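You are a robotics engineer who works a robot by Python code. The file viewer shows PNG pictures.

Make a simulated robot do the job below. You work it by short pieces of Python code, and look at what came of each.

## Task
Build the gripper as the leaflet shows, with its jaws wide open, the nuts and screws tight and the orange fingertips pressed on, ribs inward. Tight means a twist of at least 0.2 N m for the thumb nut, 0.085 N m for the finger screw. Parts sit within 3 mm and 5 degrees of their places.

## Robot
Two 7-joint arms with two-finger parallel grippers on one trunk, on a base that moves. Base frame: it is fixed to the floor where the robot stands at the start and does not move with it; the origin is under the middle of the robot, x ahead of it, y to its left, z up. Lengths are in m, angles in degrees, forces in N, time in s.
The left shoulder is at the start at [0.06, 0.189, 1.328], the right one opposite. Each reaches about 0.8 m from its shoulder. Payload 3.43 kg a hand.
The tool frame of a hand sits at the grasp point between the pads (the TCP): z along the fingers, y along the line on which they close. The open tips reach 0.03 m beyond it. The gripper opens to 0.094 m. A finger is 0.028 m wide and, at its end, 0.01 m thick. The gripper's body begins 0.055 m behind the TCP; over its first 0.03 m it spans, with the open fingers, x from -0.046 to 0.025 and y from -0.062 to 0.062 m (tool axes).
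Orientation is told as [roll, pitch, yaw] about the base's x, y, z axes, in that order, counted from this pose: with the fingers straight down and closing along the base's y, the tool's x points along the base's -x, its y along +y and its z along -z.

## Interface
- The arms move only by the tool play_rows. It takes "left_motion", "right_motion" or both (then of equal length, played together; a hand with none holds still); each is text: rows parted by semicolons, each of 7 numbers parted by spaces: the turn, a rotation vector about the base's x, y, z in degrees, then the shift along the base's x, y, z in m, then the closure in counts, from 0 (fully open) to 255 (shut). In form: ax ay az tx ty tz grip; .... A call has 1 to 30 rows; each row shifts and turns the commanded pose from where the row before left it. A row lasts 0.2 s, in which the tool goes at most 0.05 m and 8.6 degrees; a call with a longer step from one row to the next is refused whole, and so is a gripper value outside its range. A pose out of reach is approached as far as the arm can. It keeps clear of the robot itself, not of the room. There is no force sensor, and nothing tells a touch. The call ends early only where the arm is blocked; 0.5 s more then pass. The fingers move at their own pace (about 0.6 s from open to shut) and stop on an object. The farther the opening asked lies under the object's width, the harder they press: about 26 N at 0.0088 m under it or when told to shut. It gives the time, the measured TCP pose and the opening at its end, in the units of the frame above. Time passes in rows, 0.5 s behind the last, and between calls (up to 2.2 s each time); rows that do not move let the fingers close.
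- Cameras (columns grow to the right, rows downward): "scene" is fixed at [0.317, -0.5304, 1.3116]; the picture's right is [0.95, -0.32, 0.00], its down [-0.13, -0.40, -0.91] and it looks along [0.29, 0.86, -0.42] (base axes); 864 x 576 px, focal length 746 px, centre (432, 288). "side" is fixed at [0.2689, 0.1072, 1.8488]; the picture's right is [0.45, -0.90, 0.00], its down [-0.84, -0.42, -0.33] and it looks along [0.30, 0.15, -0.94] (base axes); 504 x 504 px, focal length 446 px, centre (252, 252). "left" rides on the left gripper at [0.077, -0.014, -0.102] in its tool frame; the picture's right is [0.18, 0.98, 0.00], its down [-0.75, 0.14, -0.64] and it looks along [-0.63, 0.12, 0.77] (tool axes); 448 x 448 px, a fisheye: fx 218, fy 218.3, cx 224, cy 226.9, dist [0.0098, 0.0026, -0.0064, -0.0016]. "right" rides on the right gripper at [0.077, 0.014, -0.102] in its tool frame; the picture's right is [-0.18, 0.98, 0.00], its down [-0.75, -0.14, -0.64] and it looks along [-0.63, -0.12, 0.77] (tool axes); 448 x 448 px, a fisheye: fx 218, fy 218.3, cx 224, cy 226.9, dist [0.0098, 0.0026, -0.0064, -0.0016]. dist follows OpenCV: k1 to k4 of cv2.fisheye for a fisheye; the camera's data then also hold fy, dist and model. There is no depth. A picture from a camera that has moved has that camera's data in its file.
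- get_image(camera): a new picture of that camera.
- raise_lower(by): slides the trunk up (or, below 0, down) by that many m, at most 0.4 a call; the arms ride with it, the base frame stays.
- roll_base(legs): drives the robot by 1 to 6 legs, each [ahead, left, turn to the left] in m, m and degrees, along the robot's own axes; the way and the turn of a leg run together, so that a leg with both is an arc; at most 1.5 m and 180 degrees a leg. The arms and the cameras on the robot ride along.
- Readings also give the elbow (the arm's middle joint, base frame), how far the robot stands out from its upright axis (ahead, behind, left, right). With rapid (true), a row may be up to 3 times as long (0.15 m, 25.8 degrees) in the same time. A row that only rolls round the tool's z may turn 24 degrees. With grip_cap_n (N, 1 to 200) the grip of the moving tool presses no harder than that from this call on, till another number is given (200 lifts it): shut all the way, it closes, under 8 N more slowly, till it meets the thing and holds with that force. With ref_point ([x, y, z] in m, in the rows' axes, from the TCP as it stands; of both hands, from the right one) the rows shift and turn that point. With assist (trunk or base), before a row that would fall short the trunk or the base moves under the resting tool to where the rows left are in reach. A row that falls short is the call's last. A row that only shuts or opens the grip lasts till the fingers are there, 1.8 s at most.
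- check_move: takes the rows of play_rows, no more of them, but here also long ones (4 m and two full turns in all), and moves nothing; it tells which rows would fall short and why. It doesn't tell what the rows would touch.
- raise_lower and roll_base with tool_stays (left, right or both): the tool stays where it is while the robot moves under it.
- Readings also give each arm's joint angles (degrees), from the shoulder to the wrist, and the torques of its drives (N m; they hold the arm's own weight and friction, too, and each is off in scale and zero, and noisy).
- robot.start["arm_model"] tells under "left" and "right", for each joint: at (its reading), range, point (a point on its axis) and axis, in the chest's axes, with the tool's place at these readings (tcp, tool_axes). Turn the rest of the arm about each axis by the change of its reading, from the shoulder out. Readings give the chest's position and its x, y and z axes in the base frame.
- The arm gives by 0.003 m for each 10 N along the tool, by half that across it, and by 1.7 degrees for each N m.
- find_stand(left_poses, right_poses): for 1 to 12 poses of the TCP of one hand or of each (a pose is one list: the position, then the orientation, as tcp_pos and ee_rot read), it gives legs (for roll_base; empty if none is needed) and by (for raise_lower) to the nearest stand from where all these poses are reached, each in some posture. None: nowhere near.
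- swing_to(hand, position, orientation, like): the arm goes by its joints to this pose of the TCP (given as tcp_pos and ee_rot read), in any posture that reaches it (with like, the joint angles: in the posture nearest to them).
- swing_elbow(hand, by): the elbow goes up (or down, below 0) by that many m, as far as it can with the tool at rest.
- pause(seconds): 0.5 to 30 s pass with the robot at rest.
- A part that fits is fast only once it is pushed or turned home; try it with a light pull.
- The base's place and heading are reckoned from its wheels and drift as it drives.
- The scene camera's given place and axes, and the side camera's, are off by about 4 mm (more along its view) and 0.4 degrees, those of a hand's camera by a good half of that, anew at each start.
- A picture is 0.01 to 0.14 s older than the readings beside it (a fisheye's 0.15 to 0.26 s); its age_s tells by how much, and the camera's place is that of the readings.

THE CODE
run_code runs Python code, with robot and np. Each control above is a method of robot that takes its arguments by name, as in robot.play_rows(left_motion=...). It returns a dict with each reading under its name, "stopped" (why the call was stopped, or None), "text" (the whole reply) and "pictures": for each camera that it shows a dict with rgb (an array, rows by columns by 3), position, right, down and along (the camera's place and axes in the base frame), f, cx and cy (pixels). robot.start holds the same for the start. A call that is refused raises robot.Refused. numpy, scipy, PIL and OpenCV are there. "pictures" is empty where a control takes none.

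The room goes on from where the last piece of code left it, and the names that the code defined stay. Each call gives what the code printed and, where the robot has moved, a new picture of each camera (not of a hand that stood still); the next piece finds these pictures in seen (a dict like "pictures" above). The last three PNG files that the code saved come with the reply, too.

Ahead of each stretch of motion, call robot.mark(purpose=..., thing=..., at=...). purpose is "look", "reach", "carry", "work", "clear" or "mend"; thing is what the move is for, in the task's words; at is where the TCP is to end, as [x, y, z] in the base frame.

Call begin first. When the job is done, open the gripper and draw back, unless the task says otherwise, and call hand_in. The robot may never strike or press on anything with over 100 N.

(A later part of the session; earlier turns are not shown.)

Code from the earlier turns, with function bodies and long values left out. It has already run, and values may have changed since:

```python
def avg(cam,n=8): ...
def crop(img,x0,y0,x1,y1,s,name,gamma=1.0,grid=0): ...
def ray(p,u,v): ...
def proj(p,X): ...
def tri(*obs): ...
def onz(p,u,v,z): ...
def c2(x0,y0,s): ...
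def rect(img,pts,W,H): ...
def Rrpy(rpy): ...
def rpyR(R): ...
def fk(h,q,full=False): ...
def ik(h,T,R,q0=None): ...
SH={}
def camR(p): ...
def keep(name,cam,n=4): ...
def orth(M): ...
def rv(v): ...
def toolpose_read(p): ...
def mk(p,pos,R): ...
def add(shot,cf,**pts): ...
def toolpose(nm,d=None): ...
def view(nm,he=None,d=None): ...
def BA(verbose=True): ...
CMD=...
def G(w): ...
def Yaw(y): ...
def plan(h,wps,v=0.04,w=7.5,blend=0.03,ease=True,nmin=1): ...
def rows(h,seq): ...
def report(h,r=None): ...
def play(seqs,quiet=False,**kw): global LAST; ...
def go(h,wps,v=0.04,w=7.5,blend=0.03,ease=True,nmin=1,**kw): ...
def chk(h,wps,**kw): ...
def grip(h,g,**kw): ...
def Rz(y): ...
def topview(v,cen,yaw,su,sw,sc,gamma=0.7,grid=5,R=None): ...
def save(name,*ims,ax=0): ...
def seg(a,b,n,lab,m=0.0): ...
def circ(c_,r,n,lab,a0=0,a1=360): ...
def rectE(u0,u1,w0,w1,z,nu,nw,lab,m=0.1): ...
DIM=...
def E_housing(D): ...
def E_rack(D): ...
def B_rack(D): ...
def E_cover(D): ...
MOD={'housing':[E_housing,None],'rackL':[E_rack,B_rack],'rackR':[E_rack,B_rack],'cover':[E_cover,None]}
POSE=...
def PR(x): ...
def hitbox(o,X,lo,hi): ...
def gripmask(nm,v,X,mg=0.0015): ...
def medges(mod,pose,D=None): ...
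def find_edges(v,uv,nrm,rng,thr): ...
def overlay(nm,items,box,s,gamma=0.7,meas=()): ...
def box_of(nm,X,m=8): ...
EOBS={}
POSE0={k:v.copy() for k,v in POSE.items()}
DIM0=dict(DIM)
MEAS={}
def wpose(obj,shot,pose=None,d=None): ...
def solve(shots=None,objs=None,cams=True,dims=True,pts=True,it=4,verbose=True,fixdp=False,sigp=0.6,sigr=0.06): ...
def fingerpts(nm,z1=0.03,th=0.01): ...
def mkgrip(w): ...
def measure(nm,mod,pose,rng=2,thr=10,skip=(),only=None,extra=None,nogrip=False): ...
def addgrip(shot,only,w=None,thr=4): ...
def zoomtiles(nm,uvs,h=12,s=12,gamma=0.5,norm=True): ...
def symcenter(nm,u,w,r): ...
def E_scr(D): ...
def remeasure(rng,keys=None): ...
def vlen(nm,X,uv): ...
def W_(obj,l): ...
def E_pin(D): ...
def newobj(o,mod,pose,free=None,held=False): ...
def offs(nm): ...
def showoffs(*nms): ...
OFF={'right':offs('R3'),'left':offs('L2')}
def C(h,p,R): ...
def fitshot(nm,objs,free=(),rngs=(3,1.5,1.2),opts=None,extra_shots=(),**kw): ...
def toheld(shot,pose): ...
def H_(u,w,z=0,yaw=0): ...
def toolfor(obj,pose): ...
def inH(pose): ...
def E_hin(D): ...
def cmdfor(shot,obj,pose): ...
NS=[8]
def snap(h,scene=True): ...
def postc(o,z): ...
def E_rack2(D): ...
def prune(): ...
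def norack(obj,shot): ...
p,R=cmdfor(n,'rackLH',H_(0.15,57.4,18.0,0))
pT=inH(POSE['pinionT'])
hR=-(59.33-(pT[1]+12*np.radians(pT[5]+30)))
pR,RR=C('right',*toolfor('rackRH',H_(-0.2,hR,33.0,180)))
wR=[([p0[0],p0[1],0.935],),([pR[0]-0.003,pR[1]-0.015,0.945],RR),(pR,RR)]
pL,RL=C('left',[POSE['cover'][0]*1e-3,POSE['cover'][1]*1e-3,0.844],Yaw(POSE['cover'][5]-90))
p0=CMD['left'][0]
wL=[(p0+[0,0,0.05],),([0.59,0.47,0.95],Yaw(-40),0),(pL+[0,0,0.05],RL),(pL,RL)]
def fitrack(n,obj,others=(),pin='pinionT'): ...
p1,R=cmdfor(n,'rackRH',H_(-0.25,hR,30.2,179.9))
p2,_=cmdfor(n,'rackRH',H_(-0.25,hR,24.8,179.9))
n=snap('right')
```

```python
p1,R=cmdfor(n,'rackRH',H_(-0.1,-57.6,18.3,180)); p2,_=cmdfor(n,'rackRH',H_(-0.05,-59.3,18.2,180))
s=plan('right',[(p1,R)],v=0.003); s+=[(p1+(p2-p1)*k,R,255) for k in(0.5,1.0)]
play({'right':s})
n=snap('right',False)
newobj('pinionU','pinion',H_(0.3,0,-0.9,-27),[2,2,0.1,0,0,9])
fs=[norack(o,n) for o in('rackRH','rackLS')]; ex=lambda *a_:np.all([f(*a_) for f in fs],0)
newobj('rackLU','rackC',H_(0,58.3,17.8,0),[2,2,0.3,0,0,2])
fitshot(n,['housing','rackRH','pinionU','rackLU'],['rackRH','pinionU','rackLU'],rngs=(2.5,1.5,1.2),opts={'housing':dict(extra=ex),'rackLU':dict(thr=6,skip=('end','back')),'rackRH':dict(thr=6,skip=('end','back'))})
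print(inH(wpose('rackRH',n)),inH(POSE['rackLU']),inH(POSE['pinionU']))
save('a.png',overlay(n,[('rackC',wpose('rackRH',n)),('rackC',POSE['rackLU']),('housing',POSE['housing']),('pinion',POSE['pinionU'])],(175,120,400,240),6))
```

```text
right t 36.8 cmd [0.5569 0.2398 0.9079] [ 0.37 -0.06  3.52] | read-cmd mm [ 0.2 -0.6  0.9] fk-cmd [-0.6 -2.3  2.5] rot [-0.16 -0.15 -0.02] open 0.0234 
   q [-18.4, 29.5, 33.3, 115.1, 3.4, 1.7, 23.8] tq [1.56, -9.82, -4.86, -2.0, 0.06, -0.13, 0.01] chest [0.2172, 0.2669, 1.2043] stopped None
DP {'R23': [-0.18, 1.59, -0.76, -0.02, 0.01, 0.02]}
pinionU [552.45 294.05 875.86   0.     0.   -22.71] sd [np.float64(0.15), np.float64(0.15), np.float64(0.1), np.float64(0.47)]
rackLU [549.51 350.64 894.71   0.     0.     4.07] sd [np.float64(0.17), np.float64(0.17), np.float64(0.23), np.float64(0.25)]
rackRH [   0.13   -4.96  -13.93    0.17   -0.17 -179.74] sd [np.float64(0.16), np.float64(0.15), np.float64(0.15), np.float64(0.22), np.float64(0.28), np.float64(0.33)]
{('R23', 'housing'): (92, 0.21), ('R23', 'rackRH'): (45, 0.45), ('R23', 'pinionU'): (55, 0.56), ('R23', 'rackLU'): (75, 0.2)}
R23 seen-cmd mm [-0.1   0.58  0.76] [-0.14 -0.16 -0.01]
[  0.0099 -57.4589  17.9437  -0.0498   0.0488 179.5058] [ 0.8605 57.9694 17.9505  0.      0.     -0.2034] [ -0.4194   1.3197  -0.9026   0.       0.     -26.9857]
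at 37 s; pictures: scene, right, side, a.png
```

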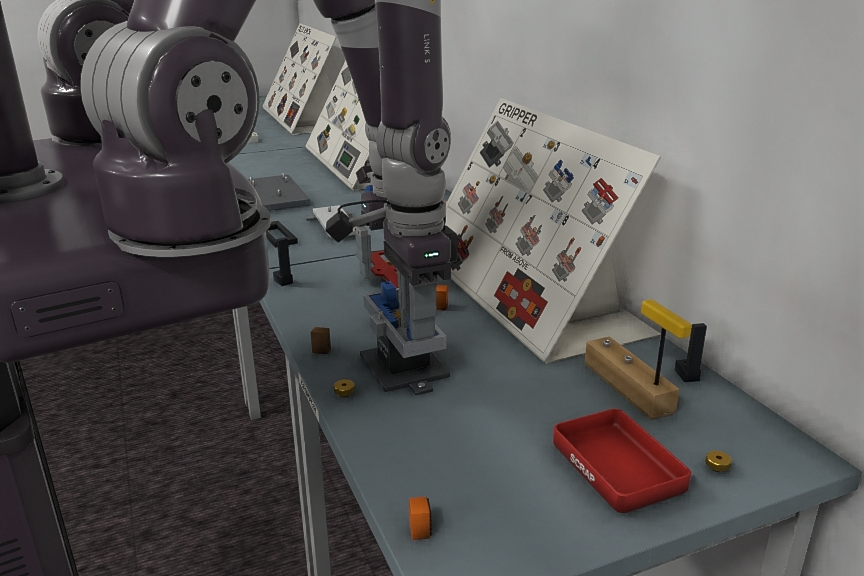

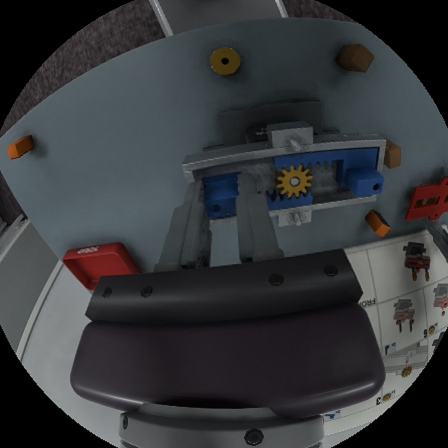

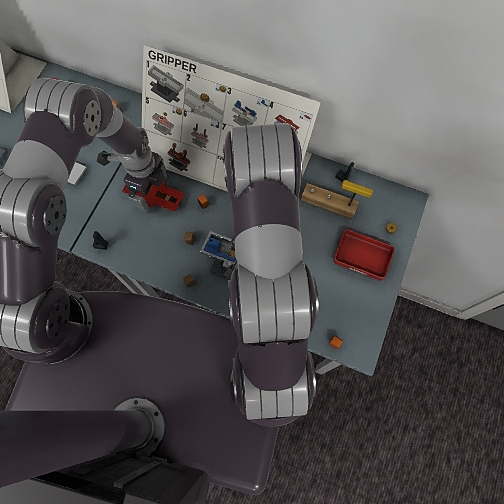

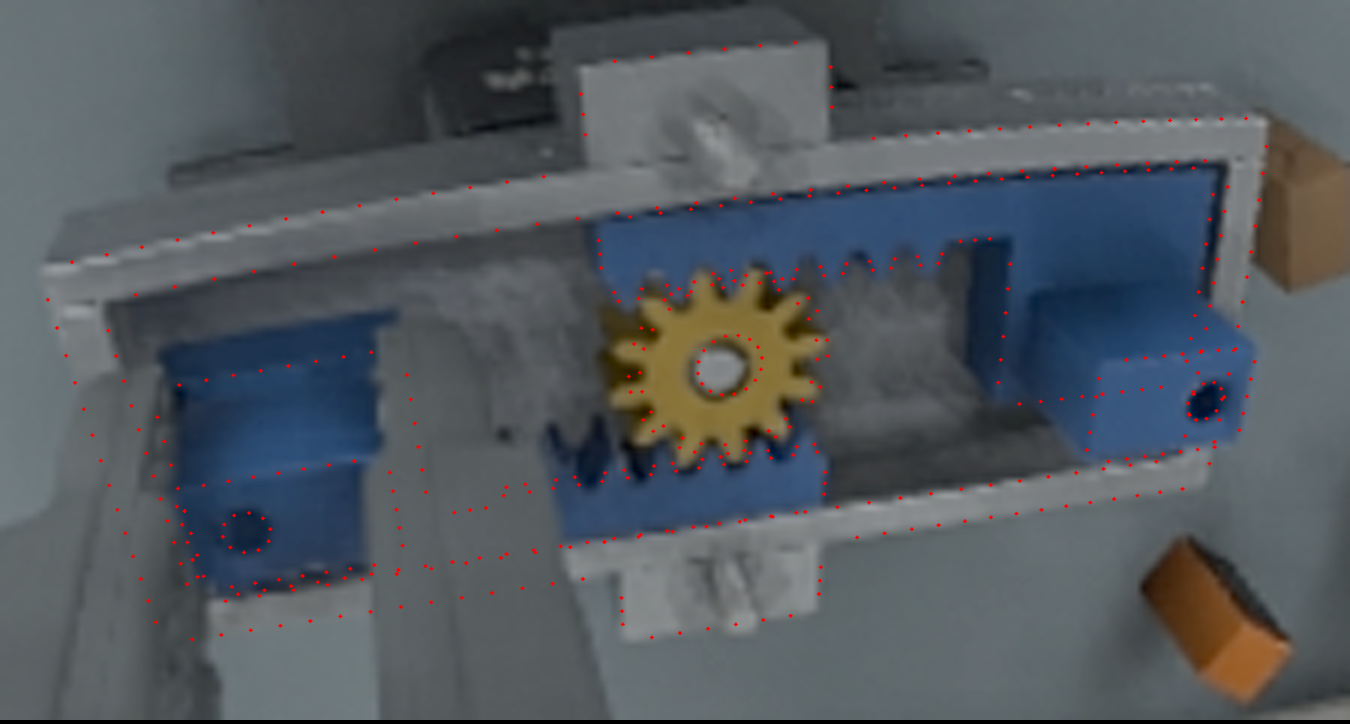

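```python
p2,R=cmdfor(n,'rackRH',H_(0.0,-59.9,18.2,179.8)); p1=CMD['right'][0]
robot.mark(purpose='work',thing='second rack',at=p2.tolist())
play({'right':[(p1+(p2-p1)*k,R,255) for k in(0.5,1.0)]})
n=snap('right')
newobj('pinionV','pinion',H_(0.3,0,-0.9,-27),[2,2,0.1,0,0,9]); newobj('rackLV','rackC',H_(0.5,58.3,17.8,0),[2,2,0.3,0,0,2])
for k in [k for k in EOBS if k[1]=='pinionU']: EOBS.pop(k)
fs=[norack(o,n) for o in('rackRH','rackLV')]; ex=lambda *a_:np.all([f(*a_) for f in fs],0)
fitshot(n,['housing','rackRH','pinionV','rackLV'],['rackRH','pinionV','rackLV'],rngs=(2.5,1.5,1.2),opts={'housing':dict(extra=ex),'rackLV':dict(thr=6,skip=('end','back')),'rackRH':dict(thr=6,skip=('end','back'))})
print(inH(wpose('rackRH',n)),inH(POSE['rackLV']),inH(POSE['pinionV']))
sn='S%d'%NS[0]
save('a.png',overlay(n,[('rackC',wpose('rackRH',n)),('rackC',POSE['rackLV']),('housing',POSE['housing']),('pinion',POSE['pinionV'])],(175,120,400,240),6))
save('b.png',overlay(sn,[('rackC',POSE['rackLV']),('housing',POSE['housing'])],(360,275,410,330),20))
```

```text
right t 37.5 cmd [0.557  0.2373 0.9081] [ 0.32 -0.02  3.82] | read-cmd mm [-0.   1.1  2.2] fk-cmd [0.7 0.  2.4] rot [-0.22  0.1   0.08] open 0.0234 
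   q [-18.0, 28.7, 34.5, 114.4, 5.0, 2.1, 21.4] tq [2.27, -9.48, -4.51, -1.57, -0.1, 0.01, 0.09] chest [0.2183, 0.2686, 1.2042] stopped None
DP {'R24': [-0.34, -0.19, -0.66, -0.02, -0.01, 0.03]}
pinionV [553.06 292.32 875.86   0.     0.   -22.81] sd [np.float64(0.11), np.float64(0.13), np.float64(0.1), np.float64(0.3)]
rackLV [549.52 350.61 894.73   0.     0.     4.3 ] sd [np.float64(0.17), np.float64(0.17), np.float64(0.23), np.float64(0.26)]
rackRH [  -0.02   -4.84  -13.94    0.21   -0.17 -179.87] sd [np.float64(0.14), np.float64(0.15), np.float64(0.15), np.float64(0.21), np.float64(0.28), np.float64(0.3)]
{('R24', 'housing'): (96, 0.21), ('R24', 'rackRH'): (47, 0.25), ('R24', 'pinionV'): (64, 0.22), ('R24', 'rackLV'): (75, 0.26)}
R24 seen-cmd mm [-0.23  0.59  0.91] [-0.13 -0.05  0.09]
[ -0.3    -59.7557  18.3295   0.0322  -0.1107 179.7666] [ 0.8758 57.9406 17.9737  0.      0.      0.0224] [  0.0636  -0.4483  -0.8968   0.       0.     -27.0817]
at 38 s; pictures: scene, side, a.png, b.png
```

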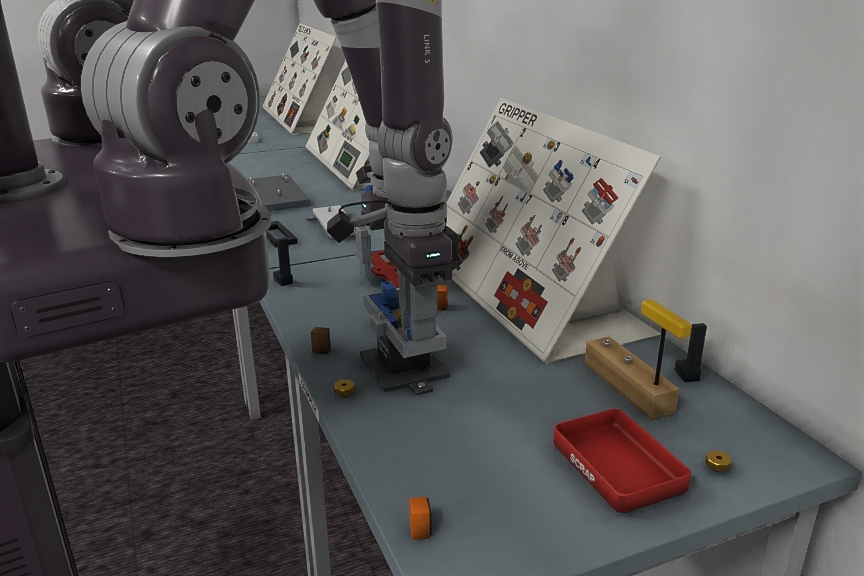

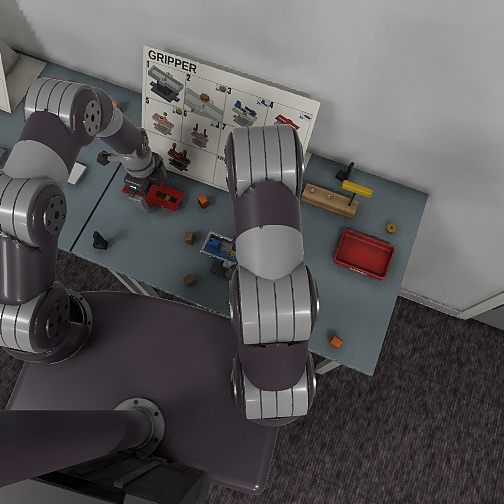

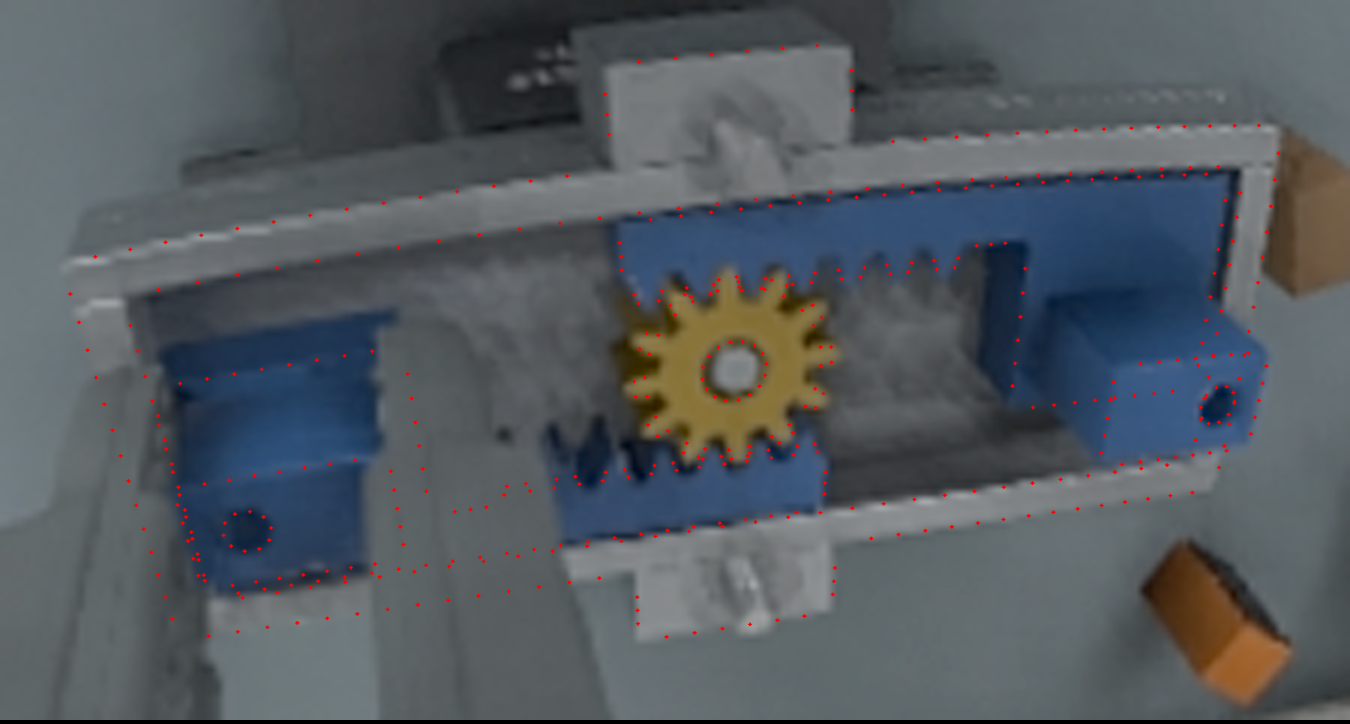

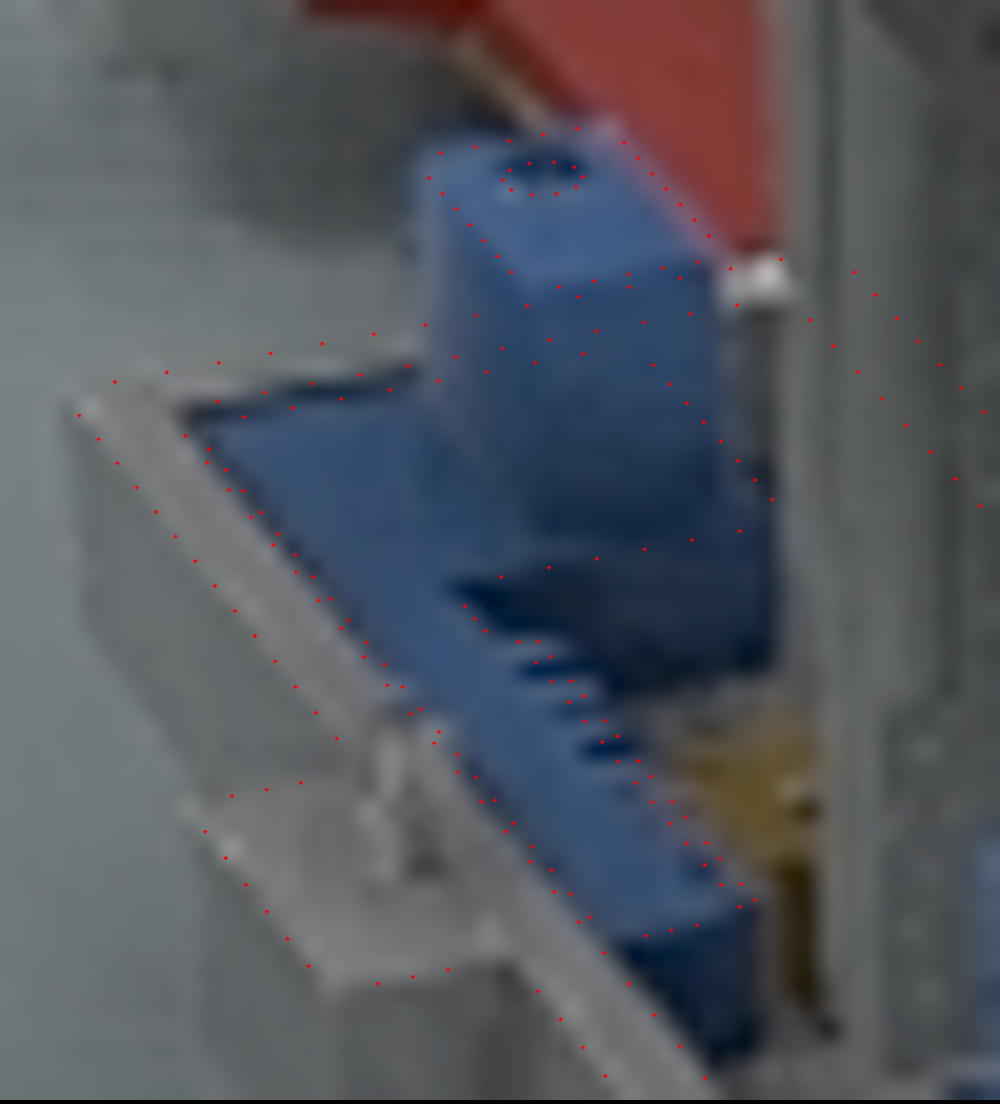

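```python
robot.mark(purpose='clear',thing='second rack',at=[0.60,0.10,0.93])
grip('right',G(0.040))
n=snap('right',False)
newobj('rackRV','rackC',H_(0,-59.7,17.8,180),[2,2,0.3,0,0,2])
fs=[norack(o,n) for o in('rackRV','rackLV')]; ex=lambda *a_:np.all([f(*a_) for f in fs],0)
fitshot(n,['housing','rackRV','pinionV','rackLV'],['rackRV'],rngs=(2,1.5,1.2),opts={'housing':dict(extra=ex),'rackLV':dict(thr=6,skip=('end','back')),'rackRV':dict(thr=6,skip=('end','back'))})
print(inH(POSE['rackRV'])); nRack=n
p0=CMD['right'][0]
go('right',[(p0+[0,0,0.045],),([0.60,0.11,0.94],Yaw(0),G(0.046))],v=0.035)
nR=snap('right'); nL=snap('left',False)
def E_cover2(D):
    E=E_cover(D)
    for s,k in((-1,'0'),(1,'1')):
        E+=[seg([s*D['c_e'],-9,0],[s*D['c_e'],9,0],5,'ear'+k)]+[seg([s*(D['cW']+2),t*(D['c_e0']-1.4),0],[s*(D['c_e']-2),t*(D['c_e1']+1.4),0],4,'eard'+k) for t in(-1,1)]
    return E
for k,v_ in dict(c_e=40.,c_e0=20.,c_e1=12.).items(): DIM[k]=DIM0[k]=v_
MOD['cover']=[E_cover2,None]
fitshot(nL,['cover'],[],dims=['cW','c_e','c_e0','c_e1','s_u','c_hr','c_hu'])
print(toheld(nL,POSE['cover']))
save('a.png',overlay(nL,[('cover',POSE['cover'])],(140,55,320,275),5,meas=[MEAS[(nL,'cover')]]))
```

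```text
right t 38.1 cmd [0.557  0.2373 0.9081] [ 0.32 -0.02  3.82] | read-cmd mm [ 0.2 -1.3  0.5] fk-cmd [-1.6 -3.3  0.5] rot [-0.12  0.01 -0.02] open 0.04 
   q [-17.8, 29.0, 34.3, 114.6, 4.4, 2.0, 21.9] tq [0.64, -9.56, -5.19, -1.52, -0.07, -0.16, -0.05] chest [0.2168, 0.2667, 1.2034] stopped None
DP {'R25': [0.05, 1.24, -0.17, -0.0, 0.01, 0.04]}
rackRV [557.18 233.08 894.69   0.     0.   184.48] sd [np.float64(0.2), np.float64(0.11), np.float64(0.24), np.float64(0.35)]
{('R25', 'housing'): (98, 0.22), ('R25', 'rackRV'): (61, 0.48), ('R25', 'pinionV'): (56, 0.21), ('R25', 'rackLV'): (74, 0.44)}
R25 seen-cmd mm [ 0.05 -0.57  0.35] [-0.16  0.02  0.05]
[  -0.2482  -59.827    17.93      0.        0.     -179.7964]
right t 40.5 cmd [0.6  0.11 0.94] [-0.  0.  0.] | read-cmd mm [-0.8 -1.7  0.8] fk-cmd [-1.9 -2.2  2.1] rot [ 0.1 -0.1 -0.1] open 0.0458 
   q [9.7, 22.5, 32.3, 117.0, 1.0, 8.0, 1.7] tq [0.64, -9.61, -5.51, -2.52, -0.1, -0.04, 0.0] chest [0.217, 0.2676, 1.2001] stopped None
DP {'L27': [0.05, -0.24, -1.08, -0.01, 0.02, 0.09]}
{'cW': 27.96, 's_u': 7.65, 'c_hu': 30.06, 'c_hr': 3.18, 'c_e': 39.95, 'c_e0': 20.5, 'c_e1': 11.86}
{('L27', 'cover'): (148, 0.36)}
L27 seen-cmd mm [-0.42 -1.68 -0.06] [-0.08  0.1   0.37]
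[ -0.4468   0.8058 -24.3604   0.0729  -0.1076  89.6272]
at 41 s; pictures: scene, right, side, a.png
```

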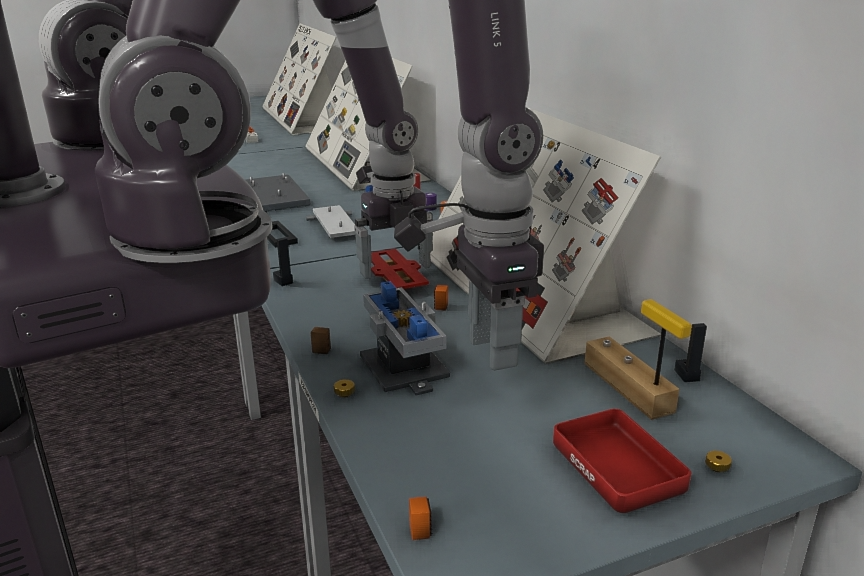

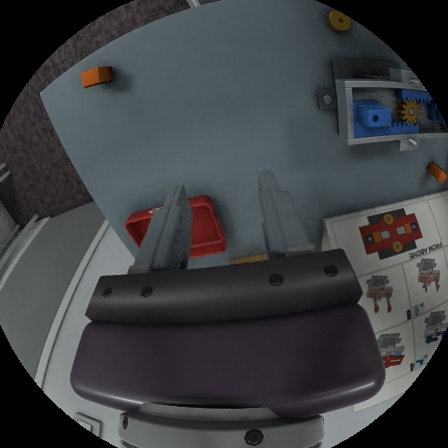

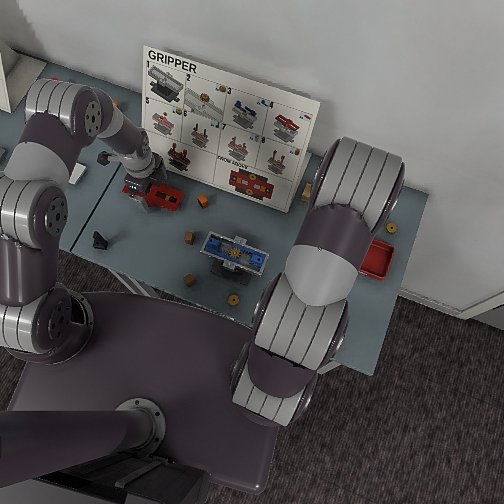

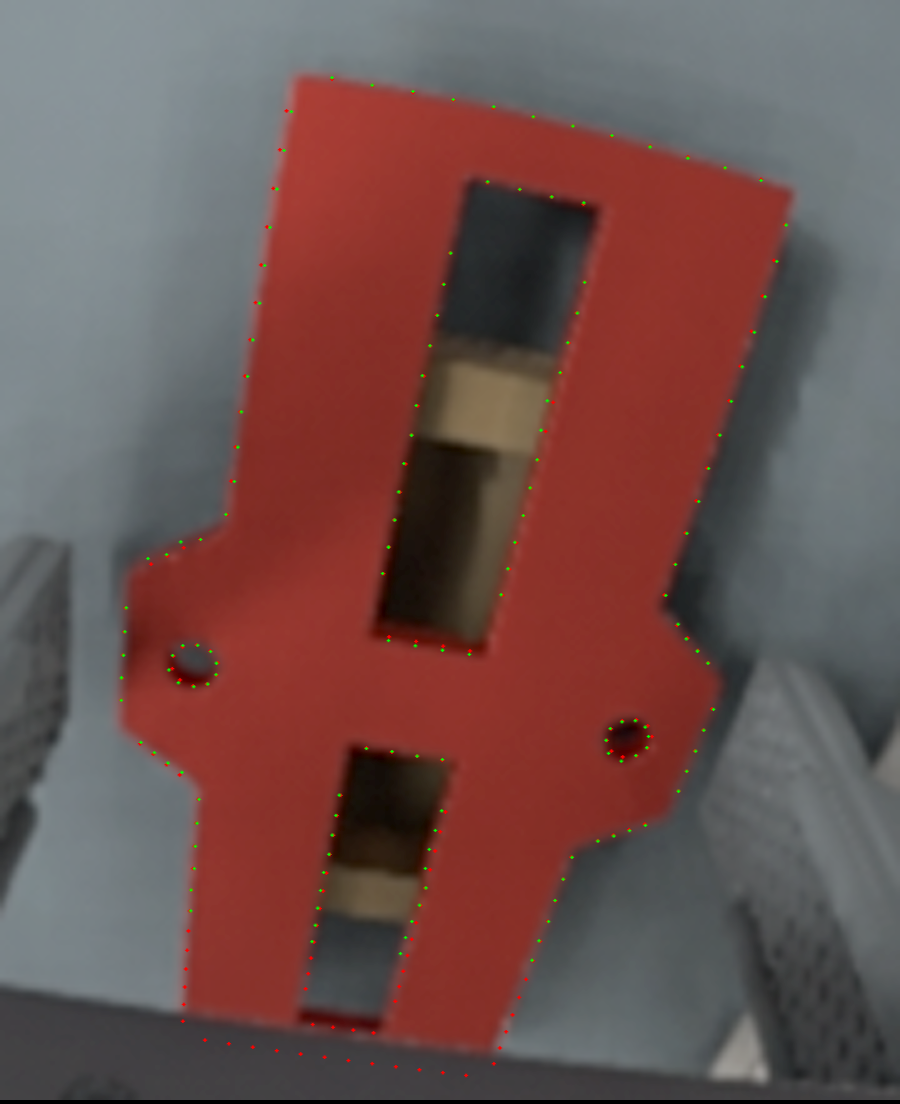

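```python
robot.mark(purpose='reach',thing='cover',at=CMD['left'][0].tolist())
grip('left',255)
nL2=snap('left',False); SH[nL2]['tp']=toolpose(nL); SH[nL2]['sig']=0.5
newobj('cover1','cover',POSE['cover'],[3,3,0.1,0.2,0.2,3])
fitshot(nL2,['cover1'],['cover1'])
newobj('coverH','cover',toheld(nL2,POSE['cover1']),[2,2,0.3,0.5,0.5,2],held=True); print(POSE['coverH'])
# refine racks with the last right-hand and scene pictures
sn=nR.replace('R','S')
fs=[norack(o,nR) for o in('rackRV','rackLV')]; ex=lambda *a_:np.all([f(*a_) for f in fs],0)
fitshot(nR,['housing','rackRV','pinionV'],[],opts={'housing':dict(extra=ex),'rackRV':dict(thr=6,skip=('end','back'))})
for o in('rackRV','rackLV'): EOBS[(sn,o)]=dict(thr=5,only=('post','hole'))
EOBS[(sn,'housing')]=dict(extra=ex)
remeasure(1.2,[k for k in EOBS if k[0]==sn]); solve(shots=[sn,nR,nRack,'R24'],objs=['rackRV','rackLV'],cams=False,dims=False,pts=False)
print(inH(POSE['rackRV']),inH(POSE['rackLV']))
OFF['left']=(np.array([0.0,-0.0013,-0.0004]),np.eye(3))
p,R=C('left',*toolfor('coverH',H_(0.15,0,26.5,-0.3))); p0=CMD['left'][0]; print(p,rpyR(R))
wL=[([p0[0],p0[1],0.945],),([p[0]+0.003,p[1]+0.01,0.95],R),(p,R)]
chk('left',wL,v=0.03)
save('a.png',overlay(nL2,[('cover',POSE['cover1'])],(140,55,320,275),5,meas=[MEAS[(nL2,'cover1')]]))
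```

```text
left t 41.5 cmd [0.622  0.5698 0.8445] [  0.     0.   -85.37] | read-cmd mm [ 0.8 -1.2  0.4] fk-cmd [-0.2 -1.7  1.9] rot [-0.22  0.28  0.27] open 0.0793 
   q [2.8, 50.4, 28.8, 82.5, 0.1, 18.5, -100.3] tq [-0.54, -12.97, -8.47, -2.46, -0.21, -0.07, -0.07] chest [0.217, 0.2676, 1.2001] stopped None
DP {'L28': [0.01, -0.0, -0.07, 0.0, 0.0, 0.0]}
cover1 [621.33 568.81 820.09  -0.02  -0.14   4.36] sd [np.float64(0.3), np.float64(0.31), np.float64(0.1), np.float64(0.16), np.float64(0.16), np.float64(0.07)]
{('L28', 'cover1'): (137, 0.3)}
L28 seen-cmd mm [-0.41 -1.68 -0.13] [-0.08  0.11  0.37]
[ -0.7698  -0.141  -24.2836   0.0508  -0.249   89.3607]
DP {'R26': [0.08, -0.34, -0.98, -0.05, -0.02, -0.03]}
{('R26', 'housing'): (92, 0.19), ('R26', 'rackRV'): (69, 0.27), ('R26', 'pinionV'): (64, 0.18)}
R26 seen-cmd mm [-0.72 -1.91 -0.02] [ 0.13 -0.16 -0.16]
DP {'R24': [-0.35, -0.21, -0.63, -0.02, -0.0, 0.03], 'R25': [0.06, 1.25, -0.14, -0.01, 0.01, 0.05], 'R26': [0.1, -0.32, -0.94, -0.05, -0.02, -0.03]}
rackLV [549.54 350.5  894.91   0.     0.     4.1 ] sd [np.float64(0.12), np.float64(0.11), np.float64(0.16), np.float64(0.19)]
rackRV [557.18 233.08 894.86   0.     0.   184.33] sd [np.float64(0.09), np.float64(0.1), np.float64(0.12), np.float64(0.25)]
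{('R24', 'housing'): (96, 0.19), ('R24', 'rackRH'): (47, 0.25), ('R24', 'pinionV'): (64, 0.24), ('R24', 'rackLV'): (75, 0.26), ('R25', 'housing'): (98, 0.2), ('R25', 'rackRV'): (61, 0.45), ('R25', 'pinionV'): (56, 0.22), ('R25', 'rackLV'): (74, 0.42), ('R26', 'housing'): (92, 0.19), ('R26', 'rackRV'): (69, 0.21), ('R26', 'pinionV'): (64, 0.2), ('S26', 'rackRV'): (34, 0.24), ('S26', 'rackLV'): (33, 0.4), ('S26', 'housing'): (173, 0.11)}
[  -0.2487  -59.834    18.1032    0.        0.     -179.9382] [ 0.8799 57.8306 18.1472  0.      0.     -0.1769]
[0.5534 0.2933 0.9279] [ -0.2496  -0.048  -85.3879]
16 every row is in reach
at 42 s; pictures: scene, left, side, a.png
```

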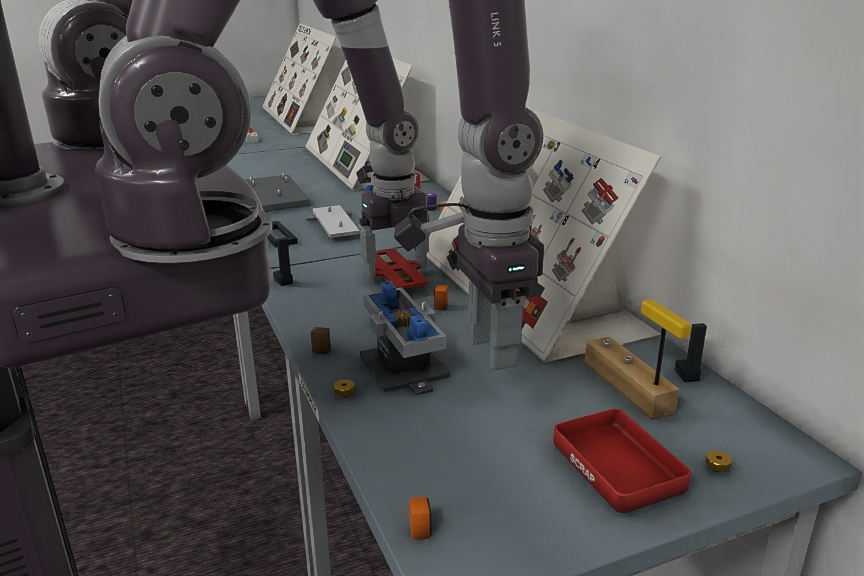

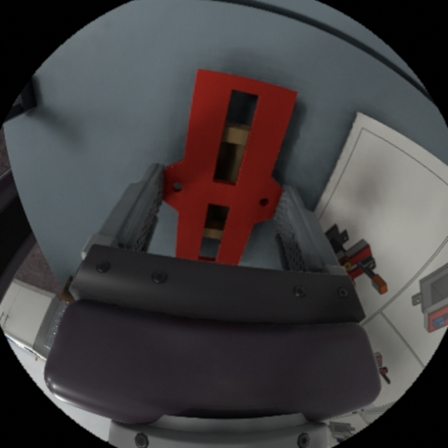

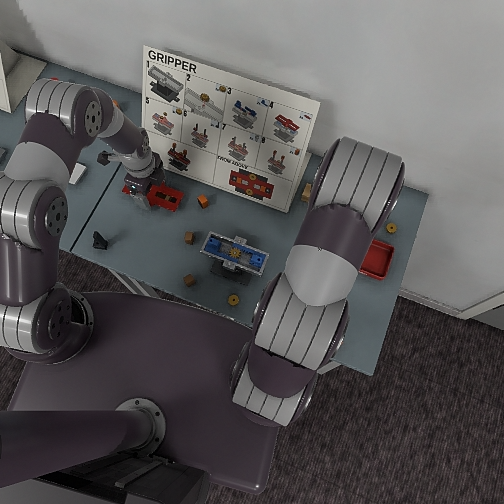

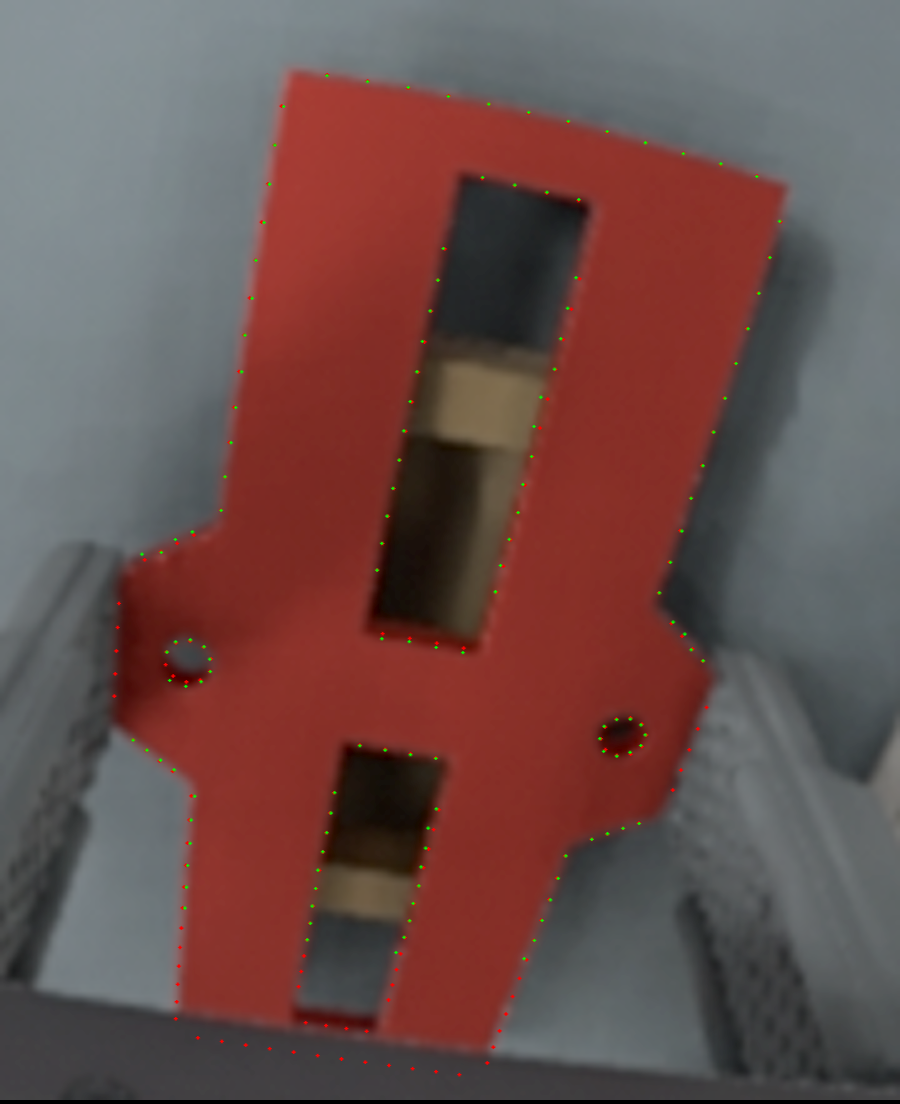

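```python
p,R=C('left',*toolfor('coverH',H_(0.25,-0.15,26.5,-0.5)))
wL=[([p0[0],p0[1],0.945],),([p[0]+0.003,p[1]+0.01,0.95],R),(p,R)]
robot.mark(purpose='carry',thing='cover',at=(p-[0,0,0.02]).tolist())
go('left',wL,v=0.03)
nL=snap('left'); sn='S%d'%NS[0]; nR=snap('right',False)
fitshot(nL,['coverH'],['coverH']); print(inH(wpose('coverH',nL)))
save('a.png',overlay(nL,[('cover',wpose('coverH',nL)),('rackC',POSE['rackLV']),('housing',POSE['housing'])],(140,55,320,275),5))
save('b.png',overlay(nR,[('cover',wpose('coverH',nL)),('housing',POSE['housing'])],(320,50,448,170),9))
save('c.png',overlay(sn,[('cover',wpose('coverH',nL)),('housing',POSE['housing'])],(350,260,460,365),10))
```

```text
left t 45.7 cmd [0.5535 0.2932 0.9279] [ -0.25  -0.05 -85.59] | read-cmd mm [ 0.8 -0.2  0.4] fk-cmd [ 0.3 -1.9  0.3] rot [-0.18  0.34  0.09] open 0.0793 
   q [-40.3, 31.6, 31.1, 97.9, 1.1, 19.7, -58.6] tq [-0.5, -11.43, -8.57, -2.49, -0.25, 0.07, -0.05] chest [0.2183, 0.2662, 1.1994] stopped None
DP {'L29': [0.0, -0.0, -0.0, -0.0, -0.0, -0.0]}
coverH [ -0.76  -0.31 -24.56   0.21  -0.22  89.37] sd [np.float64(0.06), np.float64(0.06), np.float64(0.13), np.float64(0.24), np.float64(0.24), np.float64(0.08)]
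{('L29', 'coverH'): (135, 0.39)}
L29 seen-cmd mm [-0.19 -1.02  0.54] [-0.15  0.26  0.05]
[-0.2041  0.0709 27.1699  0.0291  0.2939 -0.4456]
at 46 s; pictures: scene, left, side, a.png, b.png, c.png
```

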